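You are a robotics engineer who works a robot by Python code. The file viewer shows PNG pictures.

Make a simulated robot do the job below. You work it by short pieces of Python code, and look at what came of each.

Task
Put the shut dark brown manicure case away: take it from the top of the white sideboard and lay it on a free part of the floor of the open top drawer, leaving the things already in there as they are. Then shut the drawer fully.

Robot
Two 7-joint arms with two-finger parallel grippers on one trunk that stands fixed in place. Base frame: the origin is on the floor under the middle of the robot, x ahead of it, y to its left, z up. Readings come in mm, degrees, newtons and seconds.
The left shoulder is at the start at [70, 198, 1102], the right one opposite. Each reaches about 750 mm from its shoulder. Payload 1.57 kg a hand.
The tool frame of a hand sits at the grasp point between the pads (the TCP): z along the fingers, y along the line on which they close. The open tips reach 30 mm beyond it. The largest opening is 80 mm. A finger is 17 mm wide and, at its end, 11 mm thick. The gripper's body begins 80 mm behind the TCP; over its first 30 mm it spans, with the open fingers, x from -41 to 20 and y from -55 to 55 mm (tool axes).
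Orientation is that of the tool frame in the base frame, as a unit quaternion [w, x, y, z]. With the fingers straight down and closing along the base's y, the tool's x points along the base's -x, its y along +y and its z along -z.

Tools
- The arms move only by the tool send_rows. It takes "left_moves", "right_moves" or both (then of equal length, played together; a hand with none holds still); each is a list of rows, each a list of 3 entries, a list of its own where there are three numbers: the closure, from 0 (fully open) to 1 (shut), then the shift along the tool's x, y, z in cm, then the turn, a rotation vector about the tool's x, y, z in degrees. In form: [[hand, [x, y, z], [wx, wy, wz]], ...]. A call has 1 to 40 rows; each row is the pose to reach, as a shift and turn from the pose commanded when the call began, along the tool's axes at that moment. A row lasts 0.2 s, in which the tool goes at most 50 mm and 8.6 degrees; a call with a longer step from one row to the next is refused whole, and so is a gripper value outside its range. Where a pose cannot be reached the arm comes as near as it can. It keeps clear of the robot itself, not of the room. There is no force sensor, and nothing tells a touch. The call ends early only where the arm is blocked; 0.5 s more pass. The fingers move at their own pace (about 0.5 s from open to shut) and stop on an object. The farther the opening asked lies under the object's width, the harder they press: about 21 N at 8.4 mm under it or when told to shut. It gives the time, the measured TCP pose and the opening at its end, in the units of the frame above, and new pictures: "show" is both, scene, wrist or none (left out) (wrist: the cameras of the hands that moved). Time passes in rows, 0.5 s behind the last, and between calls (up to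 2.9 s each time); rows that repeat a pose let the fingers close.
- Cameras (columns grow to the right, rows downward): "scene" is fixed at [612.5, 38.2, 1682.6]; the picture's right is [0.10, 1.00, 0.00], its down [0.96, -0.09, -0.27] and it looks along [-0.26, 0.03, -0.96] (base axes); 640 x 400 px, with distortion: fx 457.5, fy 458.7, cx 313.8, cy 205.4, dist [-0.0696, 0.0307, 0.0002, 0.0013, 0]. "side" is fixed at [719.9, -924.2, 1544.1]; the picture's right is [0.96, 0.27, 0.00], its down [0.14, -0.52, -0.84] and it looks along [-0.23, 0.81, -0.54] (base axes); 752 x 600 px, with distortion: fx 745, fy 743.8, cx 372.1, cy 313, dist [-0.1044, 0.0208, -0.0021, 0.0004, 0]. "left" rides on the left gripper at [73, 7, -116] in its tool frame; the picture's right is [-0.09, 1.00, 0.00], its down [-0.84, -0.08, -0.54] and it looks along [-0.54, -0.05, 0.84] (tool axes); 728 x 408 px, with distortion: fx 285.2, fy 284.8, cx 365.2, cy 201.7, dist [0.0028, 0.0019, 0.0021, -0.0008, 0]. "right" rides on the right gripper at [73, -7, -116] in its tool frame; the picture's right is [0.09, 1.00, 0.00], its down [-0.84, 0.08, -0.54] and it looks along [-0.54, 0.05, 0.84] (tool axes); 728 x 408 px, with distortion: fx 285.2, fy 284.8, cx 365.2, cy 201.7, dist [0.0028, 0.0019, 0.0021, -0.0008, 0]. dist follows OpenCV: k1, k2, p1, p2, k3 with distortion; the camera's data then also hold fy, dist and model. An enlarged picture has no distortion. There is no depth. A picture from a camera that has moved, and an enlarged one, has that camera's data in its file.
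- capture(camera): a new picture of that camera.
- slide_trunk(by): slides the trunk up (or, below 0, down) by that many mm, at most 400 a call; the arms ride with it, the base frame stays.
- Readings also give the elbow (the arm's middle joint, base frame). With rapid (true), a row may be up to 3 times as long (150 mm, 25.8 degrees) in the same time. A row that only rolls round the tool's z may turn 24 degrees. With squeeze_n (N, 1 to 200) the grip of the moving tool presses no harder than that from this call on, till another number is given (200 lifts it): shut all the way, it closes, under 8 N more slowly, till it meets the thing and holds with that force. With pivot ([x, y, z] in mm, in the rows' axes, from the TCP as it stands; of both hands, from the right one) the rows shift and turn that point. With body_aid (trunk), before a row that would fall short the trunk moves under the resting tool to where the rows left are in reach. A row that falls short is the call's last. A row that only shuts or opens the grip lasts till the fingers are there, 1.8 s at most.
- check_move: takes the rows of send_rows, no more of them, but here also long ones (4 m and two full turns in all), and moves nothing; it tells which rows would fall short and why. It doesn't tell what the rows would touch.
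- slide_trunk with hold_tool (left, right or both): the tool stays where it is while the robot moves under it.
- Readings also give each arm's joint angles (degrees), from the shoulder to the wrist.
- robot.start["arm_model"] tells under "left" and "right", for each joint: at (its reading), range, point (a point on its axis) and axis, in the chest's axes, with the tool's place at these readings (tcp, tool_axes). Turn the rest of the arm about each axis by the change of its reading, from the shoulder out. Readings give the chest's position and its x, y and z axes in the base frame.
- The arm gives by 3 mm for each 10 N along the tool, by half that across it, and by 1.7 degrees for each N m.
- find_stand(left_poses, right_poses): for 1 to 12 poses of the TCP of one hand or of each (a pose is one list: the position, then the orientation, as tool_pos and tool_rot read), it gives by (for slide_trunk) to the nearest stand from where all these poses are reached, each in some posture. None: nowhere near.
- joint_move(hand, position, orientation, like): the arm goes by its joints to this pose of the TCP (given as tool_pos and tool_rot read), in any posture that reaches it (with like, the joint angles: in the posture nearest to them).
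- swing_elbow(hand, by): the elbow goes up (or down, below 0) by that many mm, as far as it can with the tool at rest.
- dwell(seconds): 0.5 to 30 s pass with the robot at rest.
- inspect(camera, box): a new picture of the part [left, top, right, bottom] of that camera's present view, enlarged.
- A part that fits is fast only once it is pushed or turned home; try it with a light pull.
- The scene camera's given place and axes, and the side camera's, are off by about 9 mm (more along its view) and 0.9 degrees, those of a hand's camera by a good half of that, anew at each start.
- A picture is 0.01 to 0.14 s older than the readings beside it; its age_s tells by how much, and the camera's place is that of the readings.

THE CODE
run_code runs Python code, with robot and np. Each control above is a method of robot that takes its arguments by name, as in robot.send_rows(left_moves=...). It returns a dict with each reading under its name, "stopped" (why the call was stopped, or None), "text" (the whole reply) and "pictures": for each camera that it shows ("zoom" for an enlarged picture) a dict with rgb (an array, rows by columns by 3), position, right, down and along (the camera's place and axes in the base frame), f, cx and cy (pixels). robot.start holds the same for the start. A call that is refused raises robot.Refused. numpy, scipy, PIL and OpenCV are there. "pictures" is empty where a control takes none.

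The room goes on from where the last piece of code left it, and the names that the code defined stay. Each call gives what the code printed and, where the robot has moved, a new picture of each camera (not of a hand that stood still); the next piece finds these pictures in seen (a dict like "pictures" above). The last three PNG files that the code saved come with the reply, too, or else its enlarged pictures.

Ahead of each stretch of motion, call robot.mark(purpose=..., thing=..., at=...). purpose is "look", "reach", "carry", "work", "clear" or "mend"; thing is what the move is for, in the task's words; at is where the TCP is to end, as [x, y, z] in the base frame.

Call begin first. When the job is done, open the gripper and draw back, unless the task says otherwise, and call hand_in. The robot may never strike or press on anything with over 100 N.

Request:
begin()

```text
The code runs in /workdir/runs/start0.
t: 0.0
left_tool_pos: [355.0, 163.1, 1111.4]
left_tool_rot: [-0.001, 0.0, 1.0, -0.001]
left_grip_width: 79.9
left_joint angles: [-15.7, 136.5, 38.9, 100.8, -43.4, 94.1, -144.7]
left_elbow: [141.5, 361.3, 1282.5]
right_tool_pos: [426.2, -144.1, 1021.0]
right_tool_rot: [-0.001, -0.001, 1.0, 0.0]
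right_grip_width: 80.1
right_joint angles: [94.9, 45.3, -72.0, 90.5, -86.1, 111.3, -133.4]
right_elbow: [262.8, -359.4, 1124.6]
trunk travel left (down, up): [-675.0, 265.0]
chest position: [2.3, 0.4, 1102.2]
chest axes: [[1.0, 0.0, -0.0024], [0.0, 1.0, 0.0], [0.0024, 0.0, 1.0]]
at 0 s; pictures: scene, right, left, side
```

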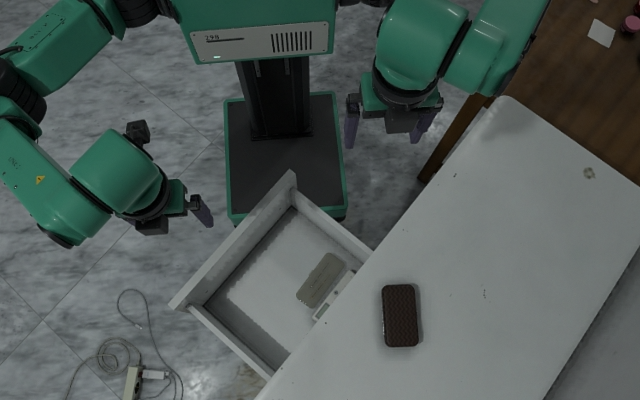

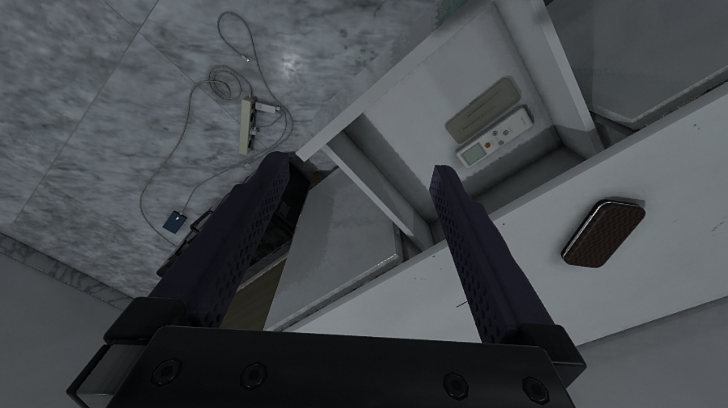

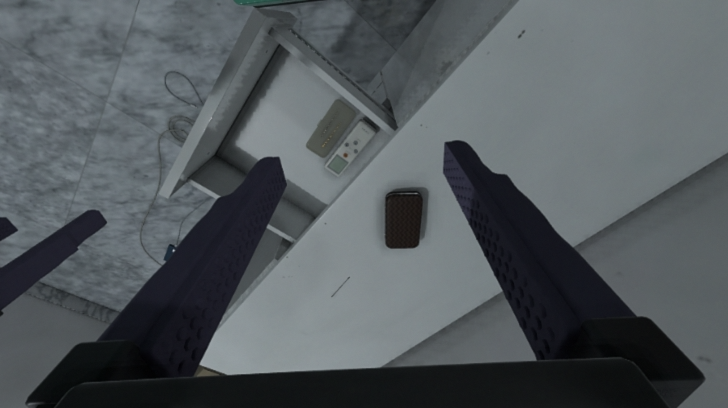

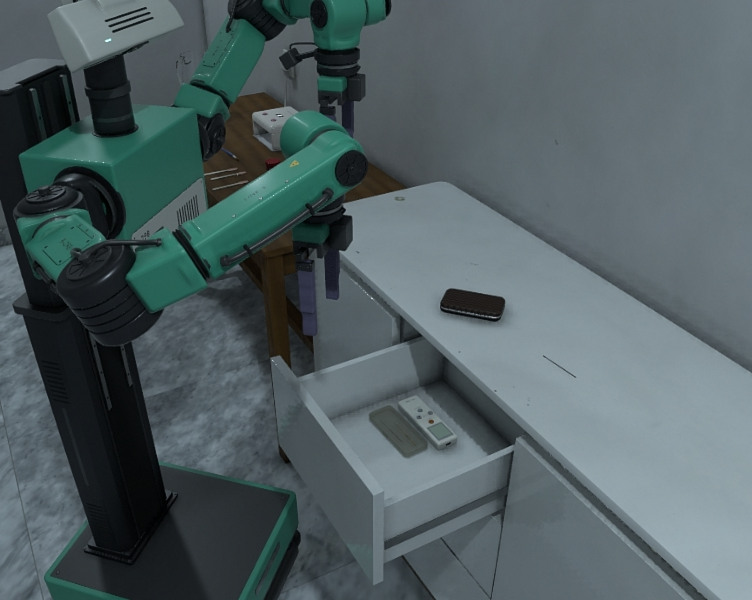

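```python
import numpy as np, cv2, json
from PIL import Image
S=robot.start
print(S.keys())
for k,p in S['pictures'].items():
    print(k,{a:(b if a!='rgb' else b.shape) for a,b in p.items()})
print(S['arm_model'])
print(S.get('text'))
z1=robot.inspect(camera='scene',box=[340,260,460,370])
z2=robot.inspect(camera='side',box=[420,265,530,345])
z3=robot.inspect(camera='side',box=[255,320,555,600])
for z in (z1,z2,z3):
    print({a:(b if a!='rgb' else b.shape) for a,b in z['pictures']['zoom'].items()})
```

```text
dict_keys(['stopped', 'text', 't', 'left_tool_pos', 'left_tool_rot', 'left_grip_width', 'left_joint angles', 'left_elbow', 'right_tool_pos', 'right_tool_rot', 'right_grip_width', 'right_joint angles', 'right_elbow', 'trunk travel left (down, up)', 'chest position', 'chest axes', 'pictures', 'arm_model'])
scene {'position': array([ 612.5,   38.2, 1682.6]), 'right': array([0.0971, 0.9953, 0.    ]), 'down': array([ 0.9595, -0.0936, -0.2656]), 'along': array([-0.2644,  0.0258, -0.9641]), 'f': 457.5, 'cx': 313.8, 'cy': 205.4, 'fy': 458.7, 'dist': array([-0.0696,  0.0307,  0.0002,  0.0013,  0.    ]), 'model': 'radial', 'age_s': 0.113, 'rgb': (400, 640, 3)}
right {'position': array([ 354.4, -151.2, 1137.7]), 'right': array([-9.130e-02,  9.958e-01,  6.000e-04]), 'down': array([0.8374, 0.0764, 0.5413]), 'along': array([ 0.539 ,  0.0499, -0.8408]), 'f': 285.2, 'cx': 365.2, 'cy': 201.7, 'fy': 284.8, 'dist': array([ 0.0028,  0.0019,  0.0021, -0.0008,  0.    ]), 'model': 'radial', 'age_s': 0.11, 'rgb': (408, 728, 3)}
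left {'position': array([ 282. ,  170.9, 1225.8]), 'right': array([ 9.140e-02,  9.958e-01, -9.000e-04]), 'down': array([ 0.8377, -0.0764,  0.5407]), 'along': array([ 0.5385, -0.0502, -0.8411]), 'f': 285.2, 'cx': 365.2, 'cy': 201.7, 'fy': 284.8, 'dist': array([ 0.0028,  0.0019,  0.0021, -0.0008,  0.    ]), 'model': 'radial', 'age_s': 0.119, 'rgb': (408, 728, 3)}
side {'position': array([ 719.9, -924.2, 1544.1]), 'right': array([0.9635, 0.2678, 0.    ]), 'down': array([ 0.1448, -0.5209, -0.8413]), 'along': array([-0.2253,  0.8105, -0.5406]), 'f': 745.0, 'cx': 372.1, 'cy': 313.0, 'fy': 743.8, 'dist': array([-0.1044,  0.0208, -0.0021,  0.0004,  0.    ]), 'model': 'radial', 'age_s': 0.103, 'rgb': (600, 752, 3)}
{'left': {'at': [-15.66, 136.46, 38.93, 100.79, -43.42, 94.1, -144.72], 'range': [[-66.0, 170.0], [-23.0, 147.0], [-147.0, 147.0], [2.0, 144.0], [-164.0, 164.0], [-115.0, 115.0], [-172.0, 172.0]], 'point': [[67.3, 133.5, 0.5], [67.3, 198.3, 0.5], [81.9, 249.9, 52.8], [139.9, 357.8, 180.8], [223.9, 321.6, 207.7], [348.5, 163.0, 222.1], [348.7, 162.9, 167.1]], 'axis': [[0.0, -1.0, 0.0], [0.9635, 0.0, -0.2676], [-0.194, -0.6888, -0.6985], [0.462, 0.5639, -0.6845], [-0.8137, 0.5764, -0.0744], [0.578, 0.8161, 0.0013], [-0.0031, 0.0007, 1.0]], 'slides': [False, False, False, False, False, False, False], 'tcp': [349.2, 162.8, 12.1], 'tool_axes': [[-1.0, 0.0005, -0.0031], [0.0005, 1.0, -0.0007], [0.0031, -0.0007, -1.0]]}, 'right': {'at': [94.92, 45.25, -72.05, 90.52, -86.14, 111.31, -133.42], 'range': [[-66.0, 170.0], [-23.0, 147.0], [-147.0, 147.0], [2.0, 144.0], [-164.0, 164.0], [-115.0, 115.0], [-172.0, 172.0]], 'point': [[67.3, -133.6, 0.5], [67.3, -198.4, 0.5], [119.9, -251.6, 5.1], [260.5, -357.2, 26.1], [338.5, -315.1, 61.3], [420.8, -144.5, 132.2], [421.0, -144.5, 77.2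]], 'axis': [[0.0, -1.0, 0.0], [0.0881, 0.0, -0.9961], [0.7013, -0.7102, 0.062], [-0.3019, -0.217, 0.9283], [0.6395, 0.6761, 0.366], [-0.7258, 0.6879, -0.0026], [0.0038, 0.0002, -1.0]], 'slides': [False, False, False, False, False, False, False], 'tcp': [421.6, -144.5, -77.8], 'tool_axes': [[-1.0, 0.0008, -0.0038], [0.0008, 1.0, 0.0002], [0.0038, 0.0002, -1.0]]}}
t: 0.0
left_tool_pos: [355.0, 163.1, 1111.4]
left_tool_rot: [-0.001, 0.0, 1.0, -0.001]
left_grip_width: 79.9
left_joint angles: [-15.7, 136.5, 38.9, 100.8, -43.4, 94.1, -144.7]
left_elbow: [141.5, 361.3, 1282.5]
right_tool_pos: [426.2, -144.1, 1021.0]
right_tool_rot: [-0.001, -0.001, 1.0, 0.0]
right_grip_width: 80.1
right_joint angles: [94.9, 45.3, -72.0, 90.5, -86.1, 111.3, -133.4]
right_elbow: [262.8, -359.4, 1124.6]
trunk travel left (down, up): [-675.0, 265.0]
chest position: [2.3, 0.4, 1102.2]
chest axes: [[1.0, 0.0, -0.0024], [0.0, 1.0, 0.0], [0.0024, 0.0, 1.0]]
{'position': array([ 612.5,   38.2, 1682.6]), 'right': array([0.0971, 0.9953, 0.    ]), 'down': array([ 0.9595, -0.0936, -0.2656]), 'along': array([-0.2644,  0.0258, -0.9641]), 'f': 1622.0, 'cx': 10.9, 'cy': -193.5, 'age_s': 0.113, 'rgb': (397, 640, 3)}
{'position': array([ 719.9, -924.2, 1544.1]), 'right': array([0.9635, 0.2678, 0.    ]), 'down': array([ 0.1448, -0.5209, -0.8413]), 'along': array([-0.2253,  0.8105, -0.5406]), 'f': 5059.4, 'cx': -325.4, 'cy': 353.7, 'age_s': 0.103, 'rgb': (599, 752, 3)}
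{'position': array([ 719.9, -924.2, 1544.1]), 'right': array([0.9635, 0.2678, 0.    ]), 'down': array([ 0.1448, -0.5209, -0.8413]), 'along': array([-0.2253,  0.8105, -0.5406]), 'f': 1551.2, 'cx': 305.4, 'cy': -14.6, 'age_s': 0.103, 'rgb': (599, 752, 3)}
at 0 s; pictures: 002_zoom.png, 003_zoom.png, 004_zoom.png
```

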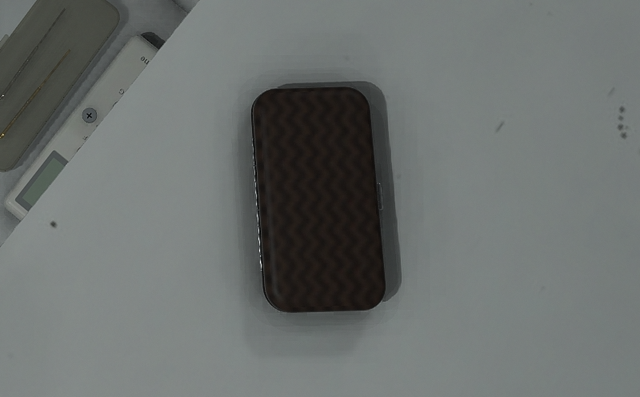

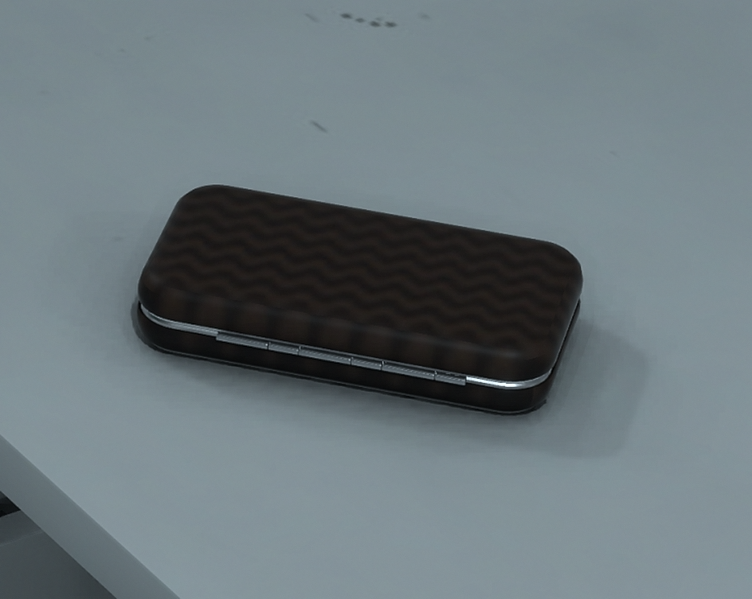

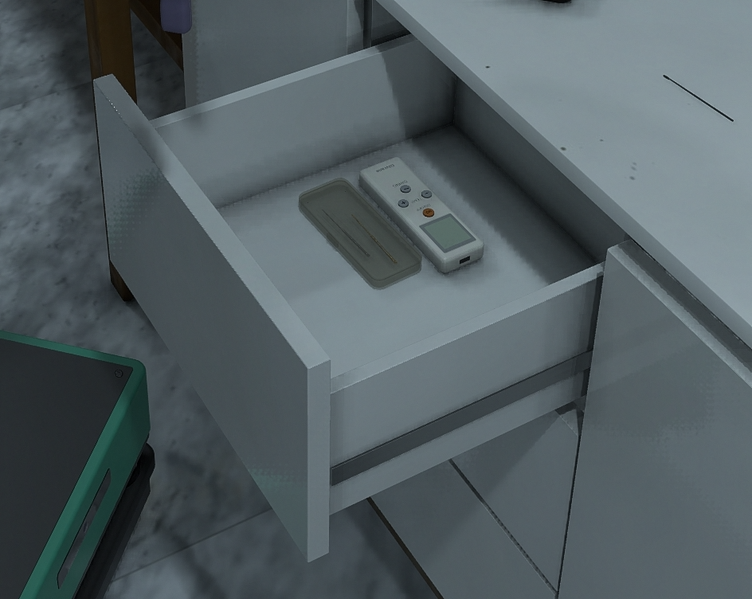

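```python
P=S['pictures']
def ray(p,u,v):
    fx=p['f']; fy=p.get('fy',fx)
    if 'dist' in p and p['dist'] is not None:
        K=np.array([[fx,0,p['cx']],[0,fy,p['cy']],[0,0,1.]])
        xy=cv2.undistortPointsIter(np.array([[[u,v]]],float),K,np.array(p['dist'],float),None,None,(3,100,1e-9))[0,0]
    else:
        xy=np.array([(u-p['cx'])/fx,(v-p['cy'])/fy])
    d=xy[0]*np.array(p['right'])+xy[1]*np.array(p['down'])+np.array(p['along'])
    return np.array(p['position'],float),d/np.linalg.norm(d)
def tri(obs):
    A=np.zeros((3,3));b=np.zeros(3);R=[]
    for p,u,v in obs:
        o,d=ray(p,u,v);M=np.eye(3)-np.outer(d,d);A+=M;b+=M@o;R.append((o,M))
    X=np.linalg.solve(A,b)
    return X.round(1),[round(float(np.linalg.norm(M@(X-o))),1) for o,M in R]
def onz(p,u,v,z):
    o,d=ray(p,u,v);return (o+d*(z-o[2])/d[2]).round(1)
def proj(p,X):
    X=np.array(X,float)-p['position']
    c=np.array([X@p['right'],X@p['down'],X@p['along']])
    fx=p['f']; fy=p.get('fy',fx)
    K=np.array([[fx,0,p['cx']],[0,fy,p['cy']],[0,0,1.]])
    d=np.array(p.get('dist',np.zeros(5)),float)
    return cv2.projectPoints(c[None],np.zeros(3),np.zeros(3),K,d)[0][0,0]
Z={}
Z['sc_case']=z1['pictures']['zoom'];Z['sd_case']=z2['pictures']['zoom'];Z['sd_dr']=z3['pictures']['zoom']
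Z['sc_dr']=robot.inspect(camera='scene',box=[150,160,400,400])['pictures']['zoom']
Z['l_dr']=robot.inspect(camera='left',box=[140,0,460,280])['pictures']['zoom']
Z['r_dr']=robot.inspect(camera='right',box=[280,0,680,290])['pictures']['zoom']
```

```text
at 0 s; pictures: 005_zoom.png, 006_zoom.png, 007_zoom.png
```

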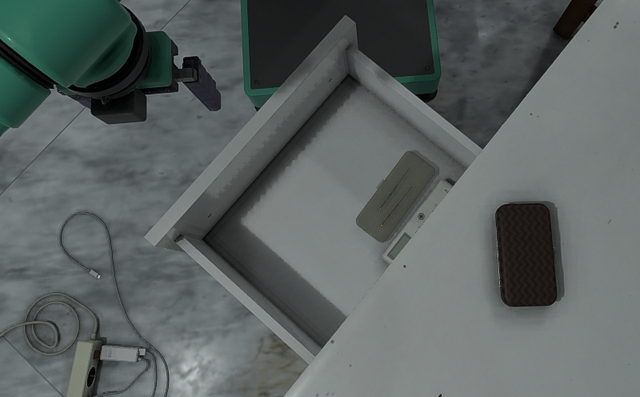

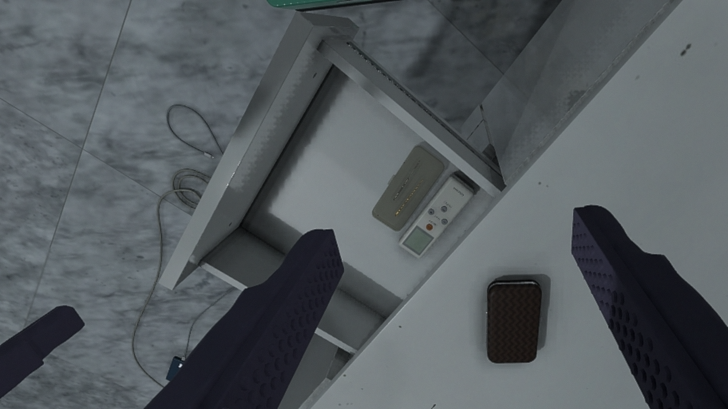

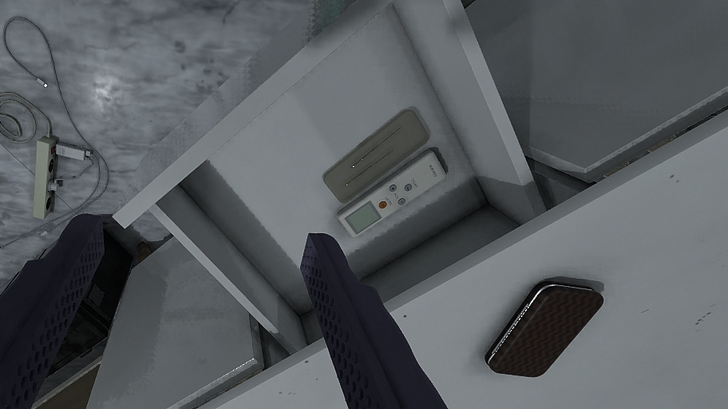

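```python
print('orange btn',tri([(Z['sd_dr'],428.5,212.5),(Z['l_dr'],429.5,227),(Z['r_dr'],382.5,204.5)]))
print('front top corner near(-y) outer',tri([(Z['sd_dr'],308,367),(Z['sc_dr'],145,237),(Z['l_dr'],159,282),(Z['r_dr'],113,215)]))
print('front top corner near inner',tri([(Z['sd_dr'],330,361),(Z['sc_dr'],155,246),(Z['l_dr'],173,289),(Z['r_dr'],124,227)]))
print('front top corner far outer',tri([(Z['sd_dr'],94,80),(Z['sc_dr'],345,15),(Z['l_dr'],296,11)]))
print('front top corner far inner',tri([(Z['sd_dr'],112,74),(Z['sc_dr'],355,23)]))
print('dot on top',tri([(Z['sd_dr'],488,67),(Z['sc_dr'],404.5,266.5),(Z['sc_case'],53,224)]))
print('mark',tri([(Z['sd_case'],319,126),(Z['sc_case'],499.5,127)]))
print('dots',tri([(Z['sd_case'],346,16),(Z['sc_case'],622,109.5)]),tri([(Z['sd_case'],391,24),(Z['sc_case'],623,135.5)]))
Z['l_case']=robot.inspect(camera='left',box=[350,175,460,260])['pictures']['zoom']
Z['r_case']=robot.inspect(camera='right',box=[540,185,670,280])['pictures']['zoom']
Z['sd_fr']=robot.inspect(camera='side',box=[350,420,560,600])['pictures']['zoom']
```

```text
orange btn (array([538.1, 103.3, 630.9]), [10.7, 2.8, 8.3])
front top corner near(-y) outer (array([ 524.9, -233.4,  775.4]), [8.9, 13.8, 7.1, 8.7])
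front top corner near inner (array([ 537.2, -222.7,  773.5]), [8.9, 12.9, 6.7, 8.2])
front top corner far outer (array([269.5,  25.7, 779.5]), [6.6, 12.7, 13.5])
front top corner far inner (array([293.2,  30.1, 791.7]), [3.8, 3.8])
dot on top (array([598.3,  60.5, 837.5]), [4.4, 2.4, 2.0])
mark (array([570.9, 292.4, 839.7]), [3.9, 3.9])
dots (array([568.2, 356.3, 840.1]), [4.0, 4.0]) (array([581.3, 354. , 840.7]), [3.8, 3.8])
at 0 s; pictures: 008_zoom.png, 009_zoom.png, 010_zoom.png
```

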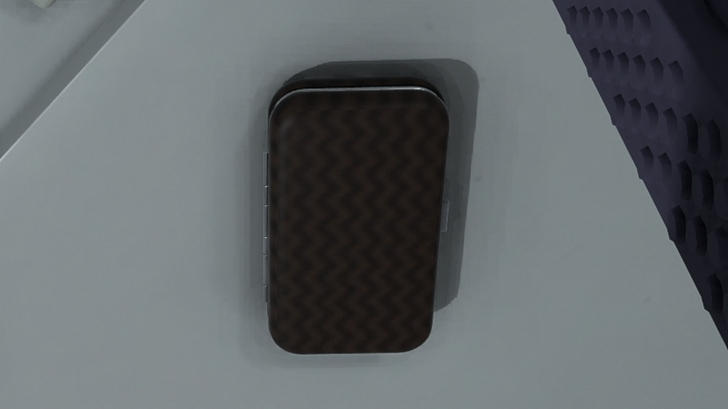

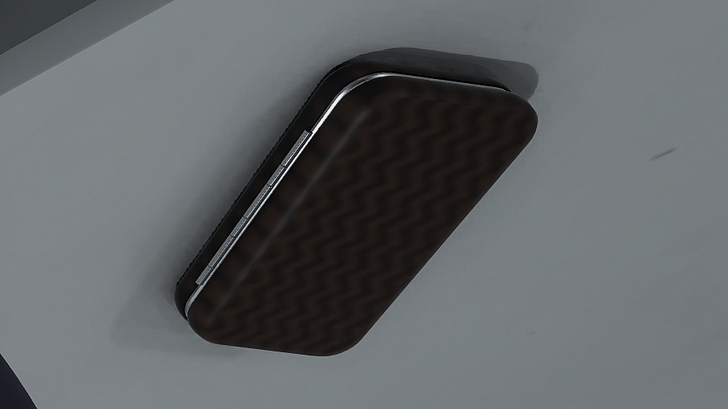

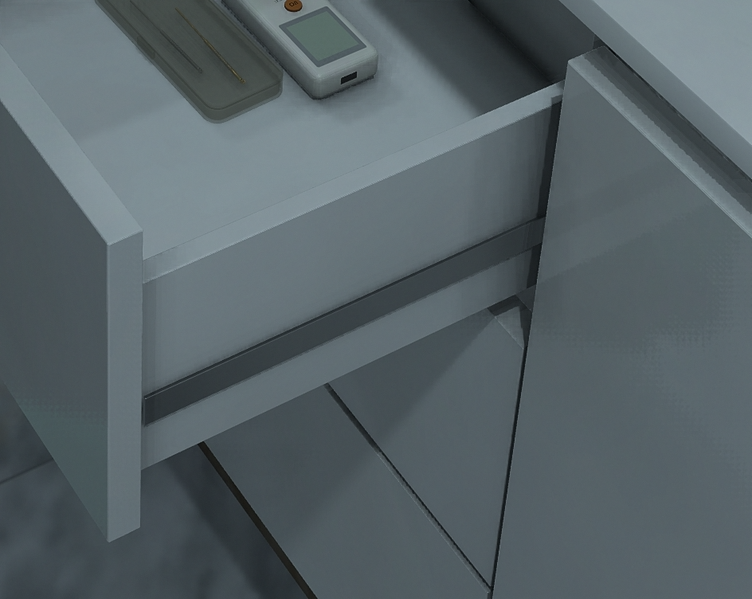

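```python
Z['l_scr']=robot.inspect(camera='left',box=[270,220,400,310])['pictures']['zoom']
Z['l_mid']=robot.inspect(camera='left',box=[290,90,440,190])['pictures']['zoom']
Z['r_mid']=robot.inspect(camera='right',box=[430,70,580,180])['pictures']['zoom']
```

```text
at 0 s; pictures: 011_zoom.png, 012_zoom.png, 013_zoom.png
```

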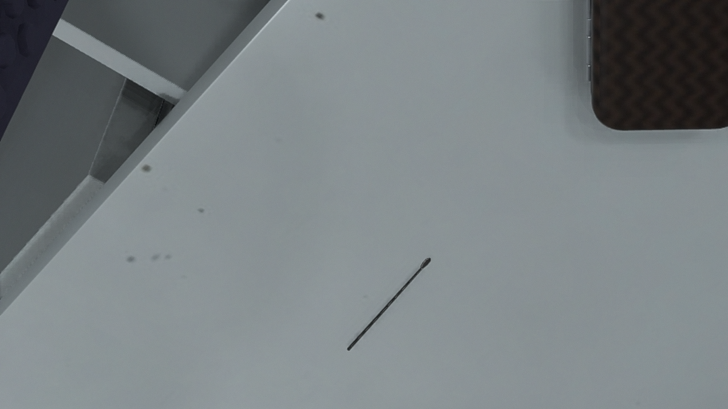

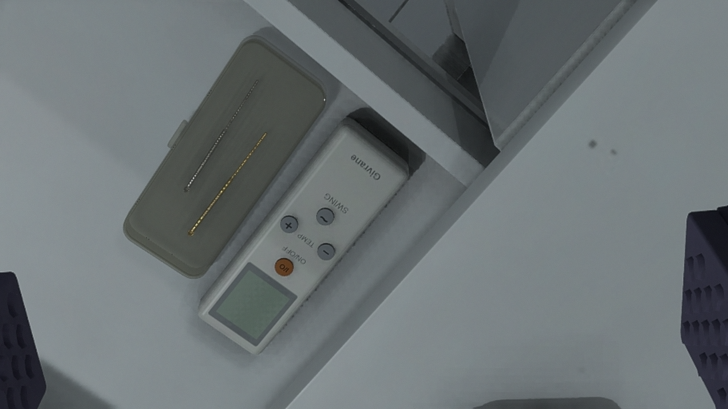

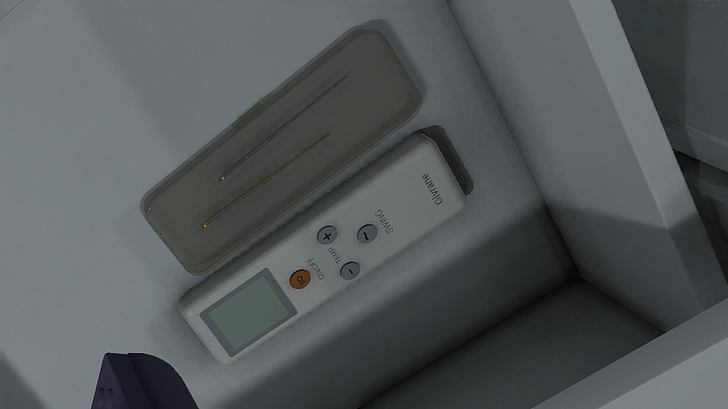

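```python
Z['sd_rt']=robot.inspect(camera='side',box=[250,240,380,390])['pictures']['zoom']
Z['sc_lt']=robot.inspect(camera='scene',box=[330,80,460,160])['pictures']['zoom']
Z['sc_rt']=robot.inspect(camera='scene',box=[160,160,320,260])['pictures']['zoom']
```

```text
at 0 s; pictures: 014_zoom.png, 015_zoom.png, 016_zoom.png
```

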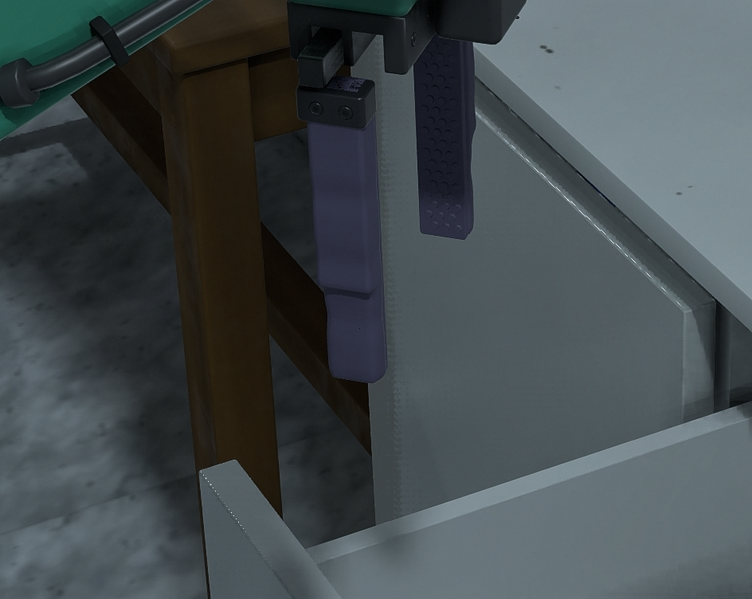

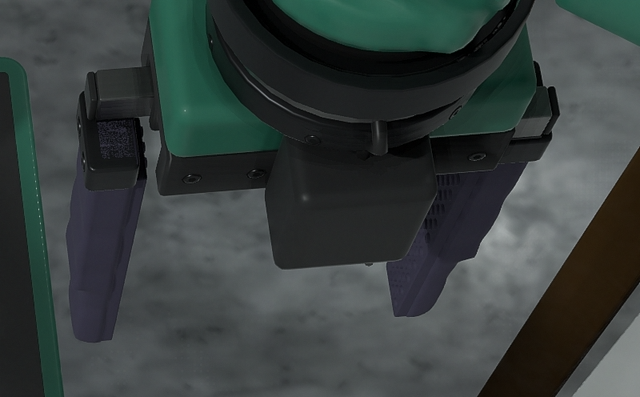

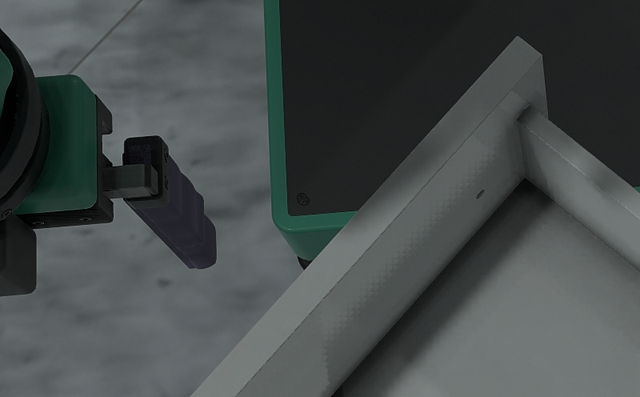

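```python
Z['sd_in']=robot.inspect(camera='side',box=[355,340,500,465])['pictures']['zoom']
Z['sc_in']=robot.inspect(camera='scene',box=[260,240,400,330])['pictures']['zoom']
Z['l_far']=robot.inspect(camera='left',box=[400,0,560,140])['pictures']['zoom']
```

```text
at 0 s; pictures: 017_zoom.png, 018_zoom.png, 019_zoom.png
```

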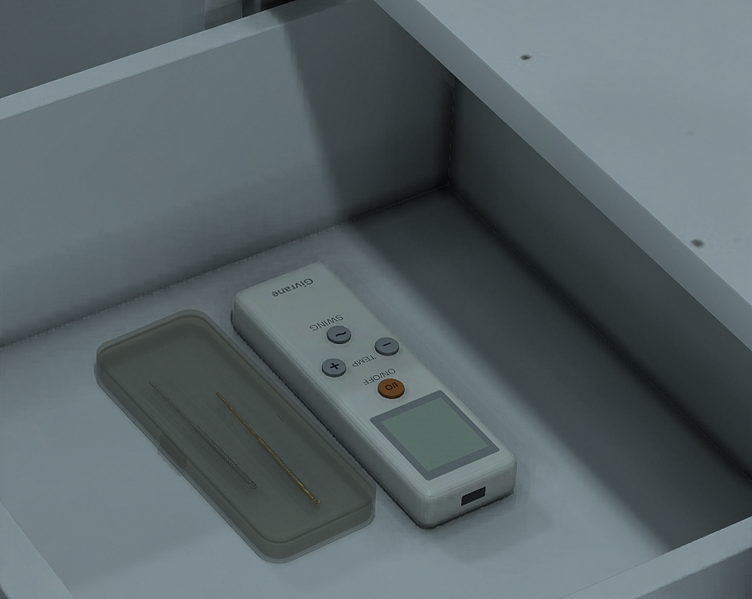

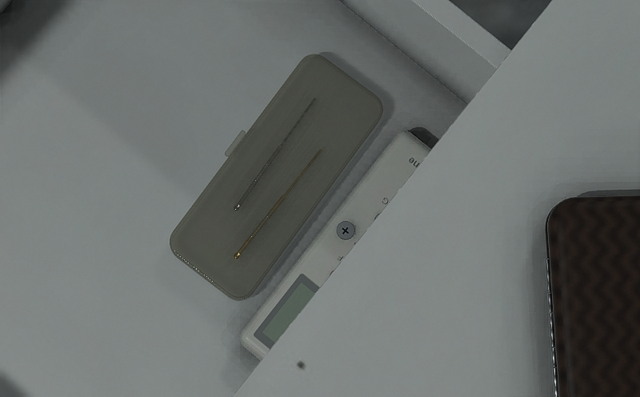

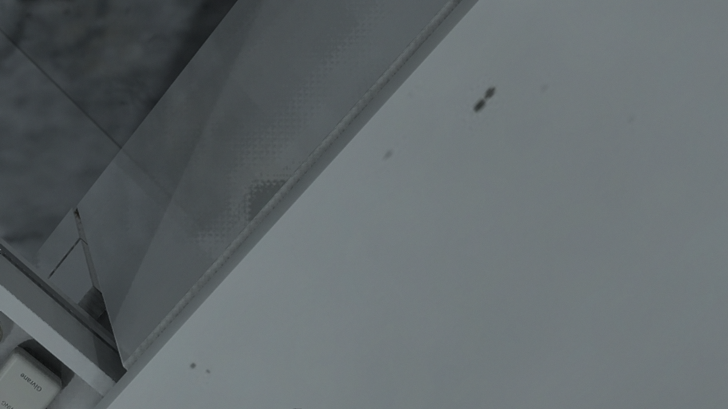

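```python
from scipy.optimize import least_squares
from scipy.spatial.transform import Rotation as Rot
camof=lambda k: {'sc':'scene','sd':'side','l':'left','r':'right'}[k.split('_')[0]]
OBS={
'plus':[('sd_in',334,367),('sc_in',345.5,230.5),('l_mid',289,224),('r_mid',326.5,235.5)],
'orange':[('sd_in',391.5,388),('l_mid',284,267),('r_mid',300,279)],
'swing':[('sd_in',339,334.5),('l_mid',325,216),('r_mid',367,234)],
'gold':[('sd_in',317,501),('sc_in',237,256),('l_mid',190.5,232.5),('r_mid',204,226.5)],
'silver':[('sd_in',254,486),('sc_in',237,208),('l_mid',186,189),('r_mid',221,179)],
'dot':[('sd_in',698,243),('sc_in',301,365),('l_scr',320,16),('r_dr',405,317)],
'mark':[('sd_case',319,126),('sc_case',499.5,127),('r_case',662,154)],
'dd1':[('l_far',479.5,105),('sd_rt',550,51)],
'dd2':[('l_far',490,93),('sd_rt',543,47)],
'sdot':[('l_mid',592.5,144),('sd_rt',678,193)],
'n1':[('l_scr',429,259),('sd_dr',664,76)],
'n2':[('l_scr',348,350),('sd_dr',733,121)],
'dotb':[('l_scr',146,168),('sd_dr',563,149),('sc_dr',332.5,341.5)],
'far_out':[('sd_rt',199,472),('sc_rt',518,36),('l_dr',296,11)],
'far_in':[('sd_rt',236,460),('sc_rt',542,55)],
'near_out':[('sd_fr',108,245),('sc_dr',145,237),('l_dr',159,282),('r_dr',113,215)],
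'near_in':[('sd_fr',142,231),('sc_dr',155,246),('l_dr',173,289),('r_dr',124,227)],
'dots1':[('sd_case',346,16),('sc_case',622,109.5)],
'dots2':[('sd_case',391,24),('sc_case',623,135.5)],
'hingeA':[('sd_case',217,336),('l_case',266,153),('r_case',308,132)],
'hingeB':[('sd_case',466,381),('l_case',267,302),('r_case',198,283)],
}
KNOWN=[('sd_rt',443,237,[426.2,-104.1,991.0]),('sc_lt',92,341,[355+6,163.1-45,1081.4]),('sc_lt',408,316,[355+6,163.1+45,1081.4]),('sc_rt',200,267,[426.2+6,-144.1+45,991])]
cams=['scene','side','left','right']
def corr(p,c):
    q=dict(p);R=Rot.from_rotvec(np.radians(c[3:])).as_matrix()
    q['position']=np.array(p['position'])+c[:3]
    for a in('right','down','along'): q[a]=R@np.array(p[a])
    return q
names=list(OBS)
X0=np.array([tri([(Z[k],u,v) for k,u,v in OBS[n]])[0] for n in names])
topn=['dot','mark','dd1','dd2','sdot','dotb','dots1','dots2']
def res(x,verbose=False):
    C={c:x[6*i:6*i+6] for i,c in enumerate(cams)}
    X=x[25:].reshape(-1,3);r=[];zt=x[24]
    for c in cams:
        s=(6,0.55) if c in('scene','side') else (3.3,0.3)
        r+=list(C[c][:3]/s[0])+list(C[c][3:]/s[1])
    for n,Xn in zip(names,X):
        e=[]
        for k,u,v in OBS[n]:
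            o,d=ray(corr(Z[k],C[camof(k)]),u,v);w=Xn-o;w=w-d*(w@d);r+=list(w/0.7);e.append(round(np.linalg.norm(w),1))
        if n in topn: r.append((Xn[2]-zt)/0.3)
        if verbose: print(n,Xn.round(1),e)
    i=names.index
    for n in('far_in','near_out','near_in'): r.append((X[i(n)][2]-X[i('far_out')][2])/0.7)
    for k,u,v,Xn in KNOWN:
        o,d=ray(corr(Z[k],C[camof(k)]),u,v);w=np.array(Xn)-o;w=w-d*(w@d);r+=list(w/2.5)
        if verbose: print(k,w.round(1))
    return np.array(r)
sol=least_squares(res,np.r_[np.zeros(24),840,X0.ravel()],loss='soft_l1')
res(sol.x,True)
C={c:sol.x[6*i:6*i+6] for i,c in enumerate(cams)}
print({c:v.round(2) for c,v in C.items()},sol.x[24])
PT=dict(zip(names,sol.x[25:].reshape(-1,3)))
ZC={k:corr(p,C[camof(k)]) for k,p in Z.items()}
PC={k:corr(p,C[k]) for k,p in P.items()}
```

```text
plus [515.9 106.  626.2] [np.float64(0.1), np.float64(0.1), np.float64(0.1), np.float64(0.1)]
orange [540.  100.2 626.3] [np.float64(0.0), np.float64(0.3), np.float64(0.3)]
swing [513.3 125.8 626.1] [np.float64(0.1), np.float64(0.0), np.float64(0.1)]
gold [522.6  49.4 608.8] [np.float64(0.3), np.float64(0.1), np.float64(0.2), np.float64(0.5)]
silver [497.8  51.4 608.4] [np.float64(0.3), np.float64(0.1), np.float64(0.3), np.float64(0.4)]
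dot [586.8  70.3 814.4] [np.float64(85.6), np.float64(1.0), np.float64(0.7), np.float64(0.5)]
mark [557.1 307.8 814.6] [np.float64(0.3), np.float64(0.3), np.float64(0.1)]
dd1 [325.4 354.4 814.5] [np.float64(0.4), np.float64(0.4)]
dd2 [321.  357.7 814.6] [np.float64(0.1), np.float64(0.1)]
sdot [424.8 236.3 814.6] [np.float64(0.1), np.float64(0.2)]
n1 [721.4  96.2 815.6] [np.float64(0.1), np.float64(0.1)]
n2 [776.6  51.4 816.7] [np.float64(0.3), np.float64(0.3)]
dotb [657.7 -15.3 814.6] [np.float64(0.3), np.float64(0.3), np.float64(0.1)]
far_out [263.9  25.8 768.1] [np.float64(0.1), np.float64(0.3), np.float64(0.3)]
far_in [276.   38.2 768.3] [np.float64(0.3), np.float64(0.3)]
near_out [ 523.3 -232.2  768.1] [np.float64(0.1), np.float64(0.4), np.float64(0.2), np.float64(0.2)]
near_in [ 535.2 -220.5  768. ] [np.float64(0.2), np.float64(0.0), np.float64(0.8), np.float64(0.9)]
dots1 [553.8 373.3 814.6] [np.float64(0.2), np.float64(0.2)]
dots2 [567.2 371.4 814.6] [np.float64(0.4), np.float64(0.2)]
hingeA [552.4 175.9 825.5] [np.float64(0.3), np.float64(0.3), np.float64(0.4)]
hingeB [617.9 172.4 825.5] [np.float64(0.3), np.float64(0.5), np.float64(0.6)]
sd_rt [ 0.  -2.3 -3.5]
sc_lt [ 0.8  1.5 -0.1]
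sc_lt [ 0.6 -0.2 -0.3]
sc_rt [-0.9  1.   0. ]
{'scene': array([-4.52,  3.92, -8.26,  0.36,  0.65,  0.5 ]), 'side': array([-0.95, -1.67, -1.39, -0.43, -0.14,  0.37]), 'left': array([ 9.65, -0.7 , -9.39, -0.17,  0.21, -0.12]), 'right': array([-0.95,  1.12,  0.41, -0.06, -0.67,  0.03])} 814.5620049141949
at 0 s; pictures: none, as the robot has not moved
```

```python
Z['l_f']=robot.inspect(camera='left',box=[240,120,500,230])['pictures']['zoom']
Z['r_f']=robot.inspect(camera='right',box=[240,120,500,230])['pictures']['zoom']
def Rq(q): return Rot.from_quat([q[1],q[2],q[3],q[0]]).as_matrix()
import PIL.ImageDraw as D
ims=[]
for k,h in(('l_f','left'),('r_f','right')):
    im=Image.fromarray(Z[k]['rgb']).point(lambda v:min(255,int((v/255)**0.6*300))).resize((1456,818),Image.LANCZOS);d=D.Draw(im)
    R=Rq(S[h+'_tool_rot']);t=np.array(S[h+'_tool_pos'])
    for sx in(-8.5,8.5):
        for sy in(-40,40):
            for p,col in((Z[k],'red'),(corr(Z[k],C[h]),'yellow')):
                u,v=proj(p,t+R@np.array([sx,sy,30]))*2+0.5;d.ellipse([u-3,v-3,u+3,v+3],outline=col)
    im.save(f'f_{h}.png')
```

```text
at 0 s; pictures: f_left.png, f_right.png
```

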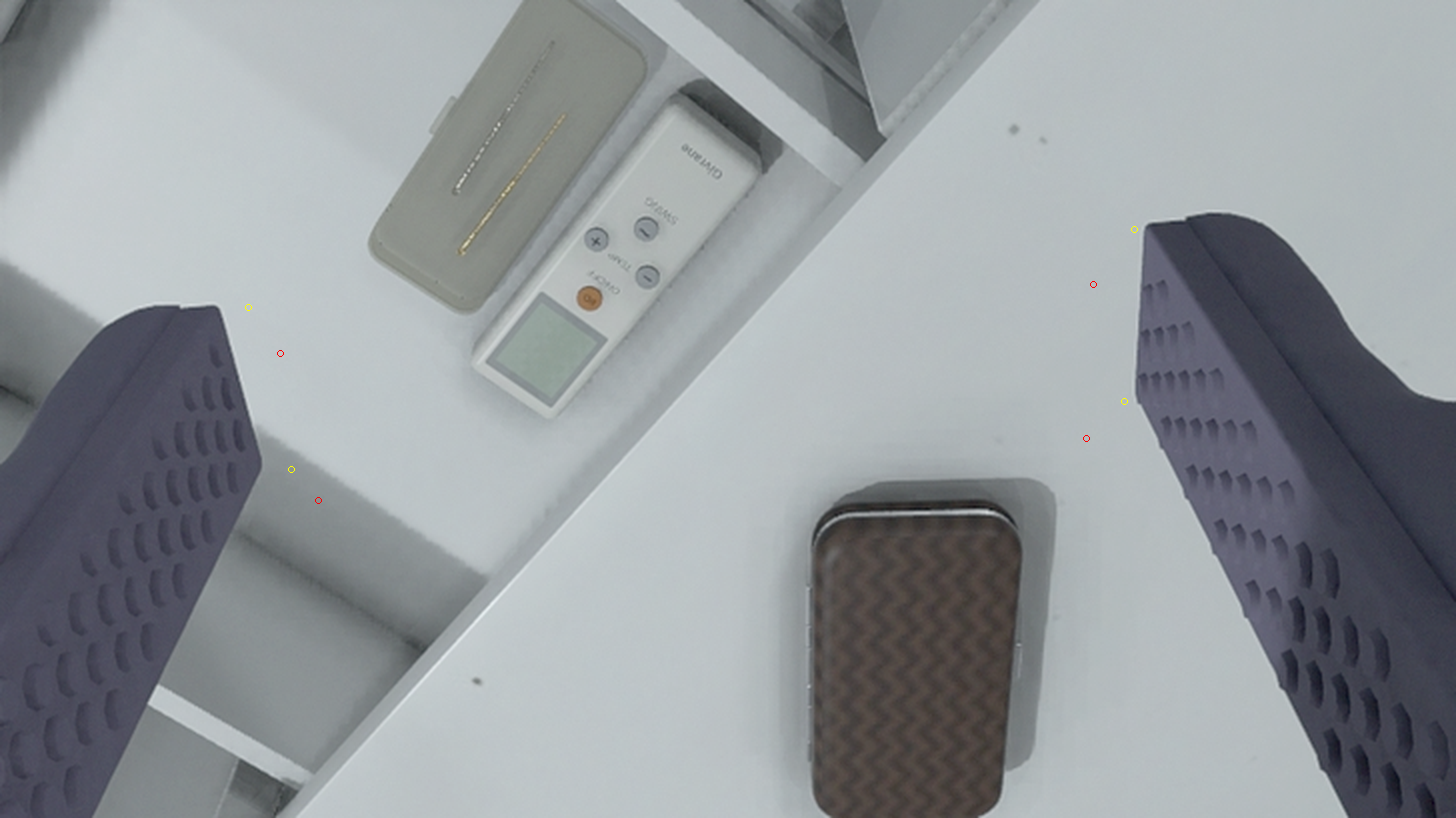

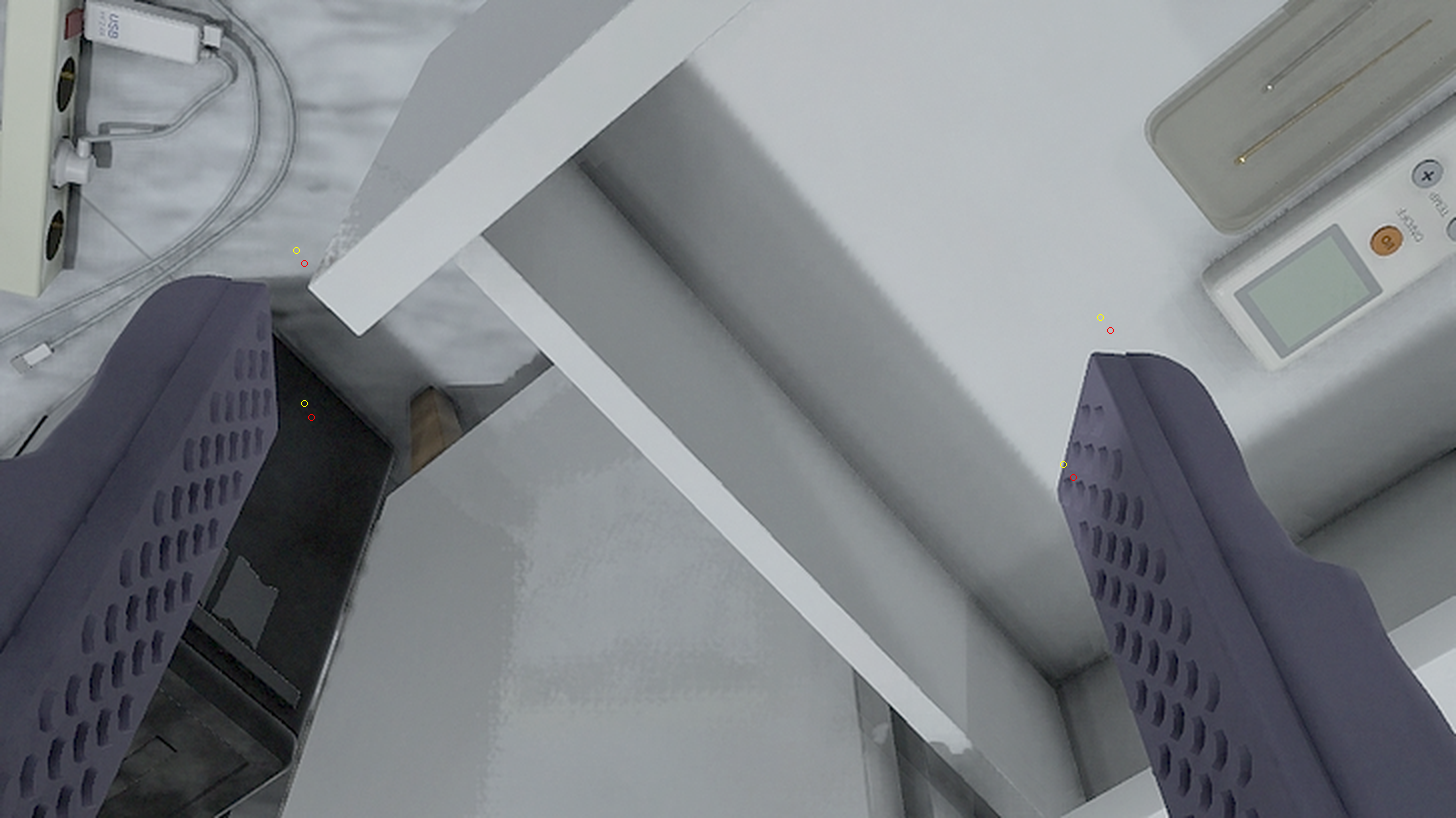

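```python
OBS['dot'][0]=('sd_in',525,57)
OBS['dotb'].append(('sd_in',698,243)) if False else None
FT=[('l_f',219,306,1,-1),('l_f',261,465,-1,-1),('l_f',1145,224,1,1),('l_f',1136,398,-1,1),
    ('r_f',266,283,1,-1),('r_f',277,428,-1,-1),('r_f',1091,353,1,1),('r_f',1058,490,-1,1)]
def res2(x,verbose=False):
    C={c:x[6*i:6*i+6] for i,c in enumerate(cams)}
    hx,hy,hz=x[-3:]
    r=list(res(x[:-3],verbose))
    # anisotropic priors
    for i,c in enumerate(cams):
        s=(5,12) if c in('scene','side') else (3,7)
        A=np.array([P[c]['right'],P[c]['down'],P[c]['along']])
        r[6*i:6*i+3]=list(A@C[c][:3]/np.array([s[0],s[0],s[1]]))
    r+=[(hx-8.2)/0.5,(hy-40)/0.7,(hz-30)/0.7]
    for k,u,v,sx,sy in FT:
        h=camof(k);Xn=np.array(S[h+'_tool_pos'])+Rq(S[h+'_tool_rot'])@np.array([sx*hx,sy*hy,hz])
        o,d=ray(corr(Z[k],C[h]),(u-.5)/2,(v-.5)/2);w=Xn-o;w=w-d*(w@d);r+=list(w/0.5)
        if verbose: print(k,w.round(1))
    return np.array(r)
try:
    sol2=least_squares(res2,np.r_[sol.x,8.5,40,30],loss='soft_l1')
except Exception as e: print(e)
res2(sol2.x,True)
C={c:sol2.x[6*i:6*i+6] for i,c in enumerate(cams)}
print({c:v.round(2) for c,v in C.items()},sol2.x[24],sol2.x[-3:])
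J=sol2.jac;cov=np.linalg.inv(J.T@J);print('sd ztop',np.sqrt(cov[24,24]),np.sqrt(np.diag(cov))[25:28])
```

```text
plus [516.3 106.3 623.6] [np.float64(0.2), np.float64(0.2), np.float64(0.1), np.float64(0.2)]
orange [540.2 100.4 623.6] [np.float64(0.1), np.float64(0.1), np.float64(0.2)]
swing [513.7 126.  623.5] [np.float64(0.0), np.float64(0.1), np.float64(0.1)]
gold [522.8  49.8 606.1] [np.float64(0.2), np.float64(0.1), np.float64(0.4), np.float64(0.6)]
silver [498.   51.8 605.8] [np.float64(0.3), np.float64(0.2), np.float64(0.4), np.float64(0.5)]
dot [585.8  70.9 812.1] [np.float64(0.2), np.float64(0.2), np.float64(0.2), np.float64(0.7)]
mark [557.5 307.6 812. ] [np.float64(0.2), np.float64(0.2), np.float64(0.4)]
dd1 [326.9 354.4 812. ] [np.float64(0.2), np.float64(0.2)]
dd2 [322.5 357.8 812. ] [np.float64(0.2), np.float64(0.2)]
sdot [425.7 236.4 812.1] [np.float64(0.2), np.float64(0.2)]
n1 [721.4  96.2 812.3] [np.float64(0.0), np.float64(0.0)]
n2 [776.4  51.4 813.2] [np.float64(0.1), np.float64(0.1)]
dotb [657.3 -15.  812. ] [np.float64(0.1), np.float64(0.2), np.float64(0.1)]
far_out [264.5  26.8 765.2] [np.float64(0.1), np.float64(0.3), np.float64(0.4)]
far_in [276.5  39.2 765.3] [np.float64(0.3), np.float64(0.3)]
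near_out [ 522.8 -231.3  765. ] [np.float64(0.0), np.float64(0.3), np.float64(0.1), np.float64(0.4)]
near_in [ 534.7 -219.7  764.9] [np.float64(0.2), np.float64(0.1), np.float64(0.9), np.float64(1.0)]
dots1 [554.6 372.9 812. ] [np.float64(0.1), np.float64(0.1)]
dots2 [567.9 371.  812.1] [np.float64(0.2), np.float64(0.1)]
hingeA [552.7 176.1 822.6] [np.float64(0.1), np.float64(0.4), np.float64(0.4)]
hingeB [618.1 172.6 822.6] [np.float64(0.1), np.float64(0.5), np.float64(0.5)]
sd_rt [-0.6 -1.2 -1.5]
sc_lt [-0.4  1.3  0.3]
sc_lt [-0.7  0.2  0.3]
sc_rt [-1.1 -0.5  0.4]
l_f [ 0.2 -0.   0.1]
l_f [0.3 0.2 0.1]
l_f [ 0.1 -0.1  0. ]
l_f [-0.2 -0.1 -0.1]
r_f [-0.  0. -0.]
r_f [ 0.1 -0.   0.1]
r_f [-0.4  0.1 -0.1]
r_f [-0.1 -0.  -0.1]
{'scene': array([ -6.36,   4.12, -12.53,   0.37,   0.54,   0.38]), 'side': array([-2.9 , -0.85, -5.84, -0.4 , -0.12,  0.24]), 'left': array([ 12.05,   0.14, -12.8 ,  -0.19,   0.36,  -0.26]), 'right': array([-3.24,  3.29, -3.02, -0.16, -0.9 , -0.18])} 812.038340638363 [ 8.13588215 40.63449223 29.87331019]
sd ztop 2.2828059189803147 [1.81899209 1.32333808 3.13807779]
at 0 s; pictures: none, as the robot has not moved
```

```python
PT=dict(zip(names,sol2.x[25:-3].reshape(-1,3)))
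ZC={k:corr(p,C[camof(k)]) for k,p in Z.items()}
PC={k:corr(p,C[k]) for k,p in P.items()}
e=PT['near_out']-PT['far_out'];e[2]=0;eb=e/np.linalg.norm(e);ea=np.array([-eb[1],eb[0],0]);print(ea,eb,np.degrees(np.arctan2(ea[1],ea[0])))
ab=lambda X:np.array([X@ea,X@eb,X[2]]).round(1)
xyz=lambda a,b,z:a*ea+b*eb+np.array([0,0,z])
for n in('far_out','far_in','near_out','near_in','plus','gold','n1','n2'):print(n,ab(PT[n]))
T=lambda *o:(lambda r:(ab(r[0]),r[1]))(tri([(ZC[k],u,v) for k,u,v in o]))
print('top edge',[ab(onz(ZC['sc_dr'],u,v,812)) for u,v in((483,149),(284,396),(600,3))],ab(onz(ZC['l_case'],0,160,812)))
print('back far floor corner',T(('sd_in',450,185),('r_mid',582,277)))
print('back near floor corner',T(('r_f',1057/2,682/2),('sc_dr',0,0)) if 0 else ab(onz(ZC['r_f'],1057/2,682/2,604)))
print('front far floor corner',T(('sc_rt',526,180),('l_dr',333,65)))
print('front near floor corner',T(('sc_dr',203,239),('l_dr',241,228)))
print('near side top front in/out',T(('r_f',482/2,235/2),('sd_fr',143,260),('sc_dr',183,234)),T(('r_f',456/2,260/2),('sd_fr',143,285),('sc_dr',176,242)))
print('far side top front',T(('sc_rt',517,122),('sd_dr',157,129)),T(('sc_rt',530,107),('sd_rt',308,548)))
print('front bottom near', ab(onz(ZC['sd_fr'],108,542,590)),ab(onz(ZC['sd_fr'],108,542,580)),ab(onz(ZC['sd_fr'],108,542,570)))
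print('door corner',T(('sd_fr',568,61),('r_dr',258,368)),T(('sd_rt',684,311),('l_mid',499,151),('r_dr',586,172)))
print('clear box',[ab(onz(ZC['sc_in'],u,v,614)) for u,v in((312,50),(388,106),(243,303),(165,245),(226,150))])
print('remote',[ab(onz(ZC['l_mid'],u,v,622)) for u,v in((343,122),(409,174),(256,354),(198,314))])
for zc in (823,828,833):
  print('case sc',zc,[onz(ZC['sc_case'],u,v,zc) for u,v in((253,110),(263,290),(371,110),(385,285),(310,87),(325,311))])
  print('case l',zc,[onz(ZC['l_case'],u,v,zc) for u,v in((270,125),(269,325),(448,125),(433,320),(358,88),(350,353))])
print('clasp',tri([(ZC['sc_case'],380,196),(ZC['l_case'],445,216)]))
```

```text
[0.70683449 0.70737897 0.        ] [ 0.70737897 -0.70683449  0.        ] 45.02205909997689
far_out [205.9 168.1 765.2]
far_in [223.2 167.9 765.3]
near_out [205.9 533.3 765. ]
near_in [222.5 533.5 764.9]
plus [440.1 290.  623.6]
gold [404.8 334.6 606.1]
n1 [577.9 442.3 812.3]
n2 [585.2 512.9 813.2]
top edge [array([450.2, 203.3, 812. ]), array([450.2, 550. , 812. ]), array([449.7, -33.7, 812. ])] [450.6 333.6 812. ]
back far floor corner (array([561. , 193.3, 601.3]), [0.5, 0.5])
back near floor corner [556.9 506.  604. ]
front far floor corner (array([237.2, 206.4, 662.9]), [1.7, 1.7])
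front near floor corner (array([227.8, 507.1, 608.4]), [1.6, 1.6])
near side top front in/out (array([232.3, 509.3, 720.9]), [1.5, 4.7, 5.3]) (array([230.7, 520.9, 717.8]), [4.3, 2.1, 3.8])
far side top front (array([236.3, 203.2, 730.2]), [9.4, 9.4]) (array([236. , 192.1, 731.8]), [8.8, 8.8])
front bottom near [196.4 550.6 590. ] [200.  544.2 580. ] [203.6 537.8 570. ]
door corner (array([453.4, 541.6, 773.1]), [6.6, 6.6]) (array([456.3, 164.1, 767.3]), [1.9, 1.6, 0.4])
clear box [array([366.8, 226.8, 614. ]), array([416.5, 224.2, 614. ]), array([422.8, 351.4, 614. ]), array([372.9, 354.8, 614. ]), array([365.7, 296.9, 614. ])]
remote [array([428.3, 229.6, 622. ]), array([472. , 228.7, 622. ]), array([473.3, 364.5, 622. ]), array([433.3, 365. , 622. ])]
case sc 823 [array([538.3, 178.6, 823. ]), array([627.1, 171.9, 823. ]), array([543.8, 239.4, 823. ]), array([630.3, 233.2, 823. ]), array([529.3, 209.6, 823. ]), array([639.9, 201.4, 823. ])]
case l 823 [array([541.8, 178.2, 823. ]), array([629.4, 172.8, 823. ]), array([547.4, 237.8, 823. ]), array([632.5, 233.2, 823. ]), array([530.1, 208. , 823. ]), array([645.9, 202.3, 823. ])]
case sc 828 [array([538.7, 177.8, 828. ]), array([627. , 171.2, 828. ]), array([544.2, 238.2, 828. ]), array([630.1, 232.1, 828. ]), array([529.8, 208.6, 828. ]), array([639.7, 200.5, 828. ])]
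case l 828 [array([538.6, 178.1, 828. ]), array([625.1, 172.7, 828. ]), array([544.1, 236.9, 828. ]), array([628.2, 232.4, 828. ]), array([527. , 207.5, 828. ]), array([641.4, 201.9, 828. ])]
case sc 833 [array([539.1, 177. , 833. ]), array([626.9, 170.4, 833. ]), array([544.6, 237. , 833. ]), array([630., 231., 833.]), array([530.2, 207.6, 833. ]), array([639.5, 199.6, 833. ])]
case l 833 [array([535.5, 178. , 833. ]), array([620.8, 172.7, 833. ]), array([540.9, 236.1, 833. ]), array([623.8, 231.6, 833. ]), array([524. , 207.1, 833. ]), array([636.8, 201.5, 833. ])]
clasp (array([587. , 237.7, 820.8]), [0.2, 0.2])
at 0 s; pictures: none, as the robot has not moved
```

```python
def line2(obs,axis):
    # line along ea (axis 0) or eb (axis 1): intersect rays in the cross plane
    A=np.zeros((2,2));bb=np.zeros(2);L=[]
    e=eb if axis==0 else ea
    for k,u,v in obs:
        o,d=ray(ZC[k],u,v);o2=np.array([o@e,o[2]]);d2=np.array([d@e,d[2]]);d2/=np.linalg.norm(d2)
        M=np.eye(2)-np.outer(d2,d2);A+=M;bb+=M@o2;L.append((o2,M))
    X=np.linalg.solve(A,bb);return X.round(1),[round(float(np.linalg.norm(M@(X-o))),1) for o,M in L]
print('far wall/floor',line2([('sd_in',0,346),('sd_in',340,223),('r_mid',447,0),('r_mid',540,197),('sc_in',343,0),('sc_in',468,103)],0))
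print('near wall/floor',line2([('r_f',600/2,180/2),('r_f',1040/2,665/2),('sc_dr',204,240),('sc_dr',325,345),('l_dr',243,229)],0))
print('near wall top inner',line2([('r_f',482/2,235/2),('r_f',850/2,640/2),('sd_fr',143,260),('sd_fr',560,83),('sc_dr',183,234)],0))
print('front wall/floor',line2([('sc_rt',526,180),('sc_rt',335,396),('l_dr',333,65),('l_dr',241,228)],1))
for k,u,v in (('sd_fr',568,61),('sd_rt',684,311),('r_dr',586,172),('l_mid',499,151),('sd_fr',752,235),('sd_rt',480,110)):
    print(k,ab(onz(ZC[k],u,v,765)))
for z in (80,95,110,125,140):
    print(z,[ (onz(ZC['sc_lt'],u,v,1111.4+z)-np.array([355,163.1,1111.4])).round(0)[:2] for u,v in((80,150),(556,130),(87,90),(158,175),(533,110),(275,268),(402,258))])
Z['sd_rh']=robot.inspect(camera='side',box=[260,170,400,340])['pictures']['zoom']
Z['sd_lh']=robot.inspect(camera='side',box=[265,0,405,140])['pictures']['zoom']
Z['sc_rh']=robot.inspect(camera='scene',box=[60,105,230,250])['pictures']['zoom']
```

```text
far wall/floor (array([194. , 602.8]), [0.2, 0.0, 0.4, 1.0, 0.9, 0.2])
near wall/floor (array([505.2, 609.8]), [0.1, 0.3, 2.0, 1.8, 0.1])
near wall top inner (array([510.8, 718.3]), [1.4, 4.0, 0.2, 0.8, 3.2])
front wall/floor (array([231.1, 627.6]), [0.2, 0.1, 1.5, 1.4])
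sd_fr [451.4 538.8 765. ]
sd_rt [455.8 161.6 765. ]
r_dr [458.7 162.8 765. ]
l_mid [458.5 165.  765. ]
sd_fr [451.9 664.4 765. ]
sd_rt [459.5 -56.4 765. ]
80 [array([  3., -58.]), array([ 8., 56.]), array([-12., -54.]), array([ 11., -40.]), array([ 2., 52.]), array([ 38., -15.]), array([38., 15.])]
95 [array([ 11., -60.]), array([16., 51.]), array([ -4., -56.]), array([ 19., -42.]), array([10., 46.]), array([ 44., -19.]), array([44., 10.])]
110 [array([ 19., -62.]), array([23., 45.]), array([  4., -58.]), array([ 26., -45.]), array([18., 41.]), array([ 51., -22.]), array([51.,  6.])]
125 [array([ 27., -64.]), array([31., 40.]), array([ 12., -60.]), array([ 34., -48.]), array([26., 36.]), array([ 58., -25.]), array([58.,  2.])]
140 [array([ 34., -66.]), array([38., 34.]), array([ 21., -62.]), array([ 42., -50.]), array([33., 30.]), array([ 64., -29.]), array([64., -2.])]
at 0 s; pictures: 022_zoom.png, 023_zoom.png, 024_zoom.png
```

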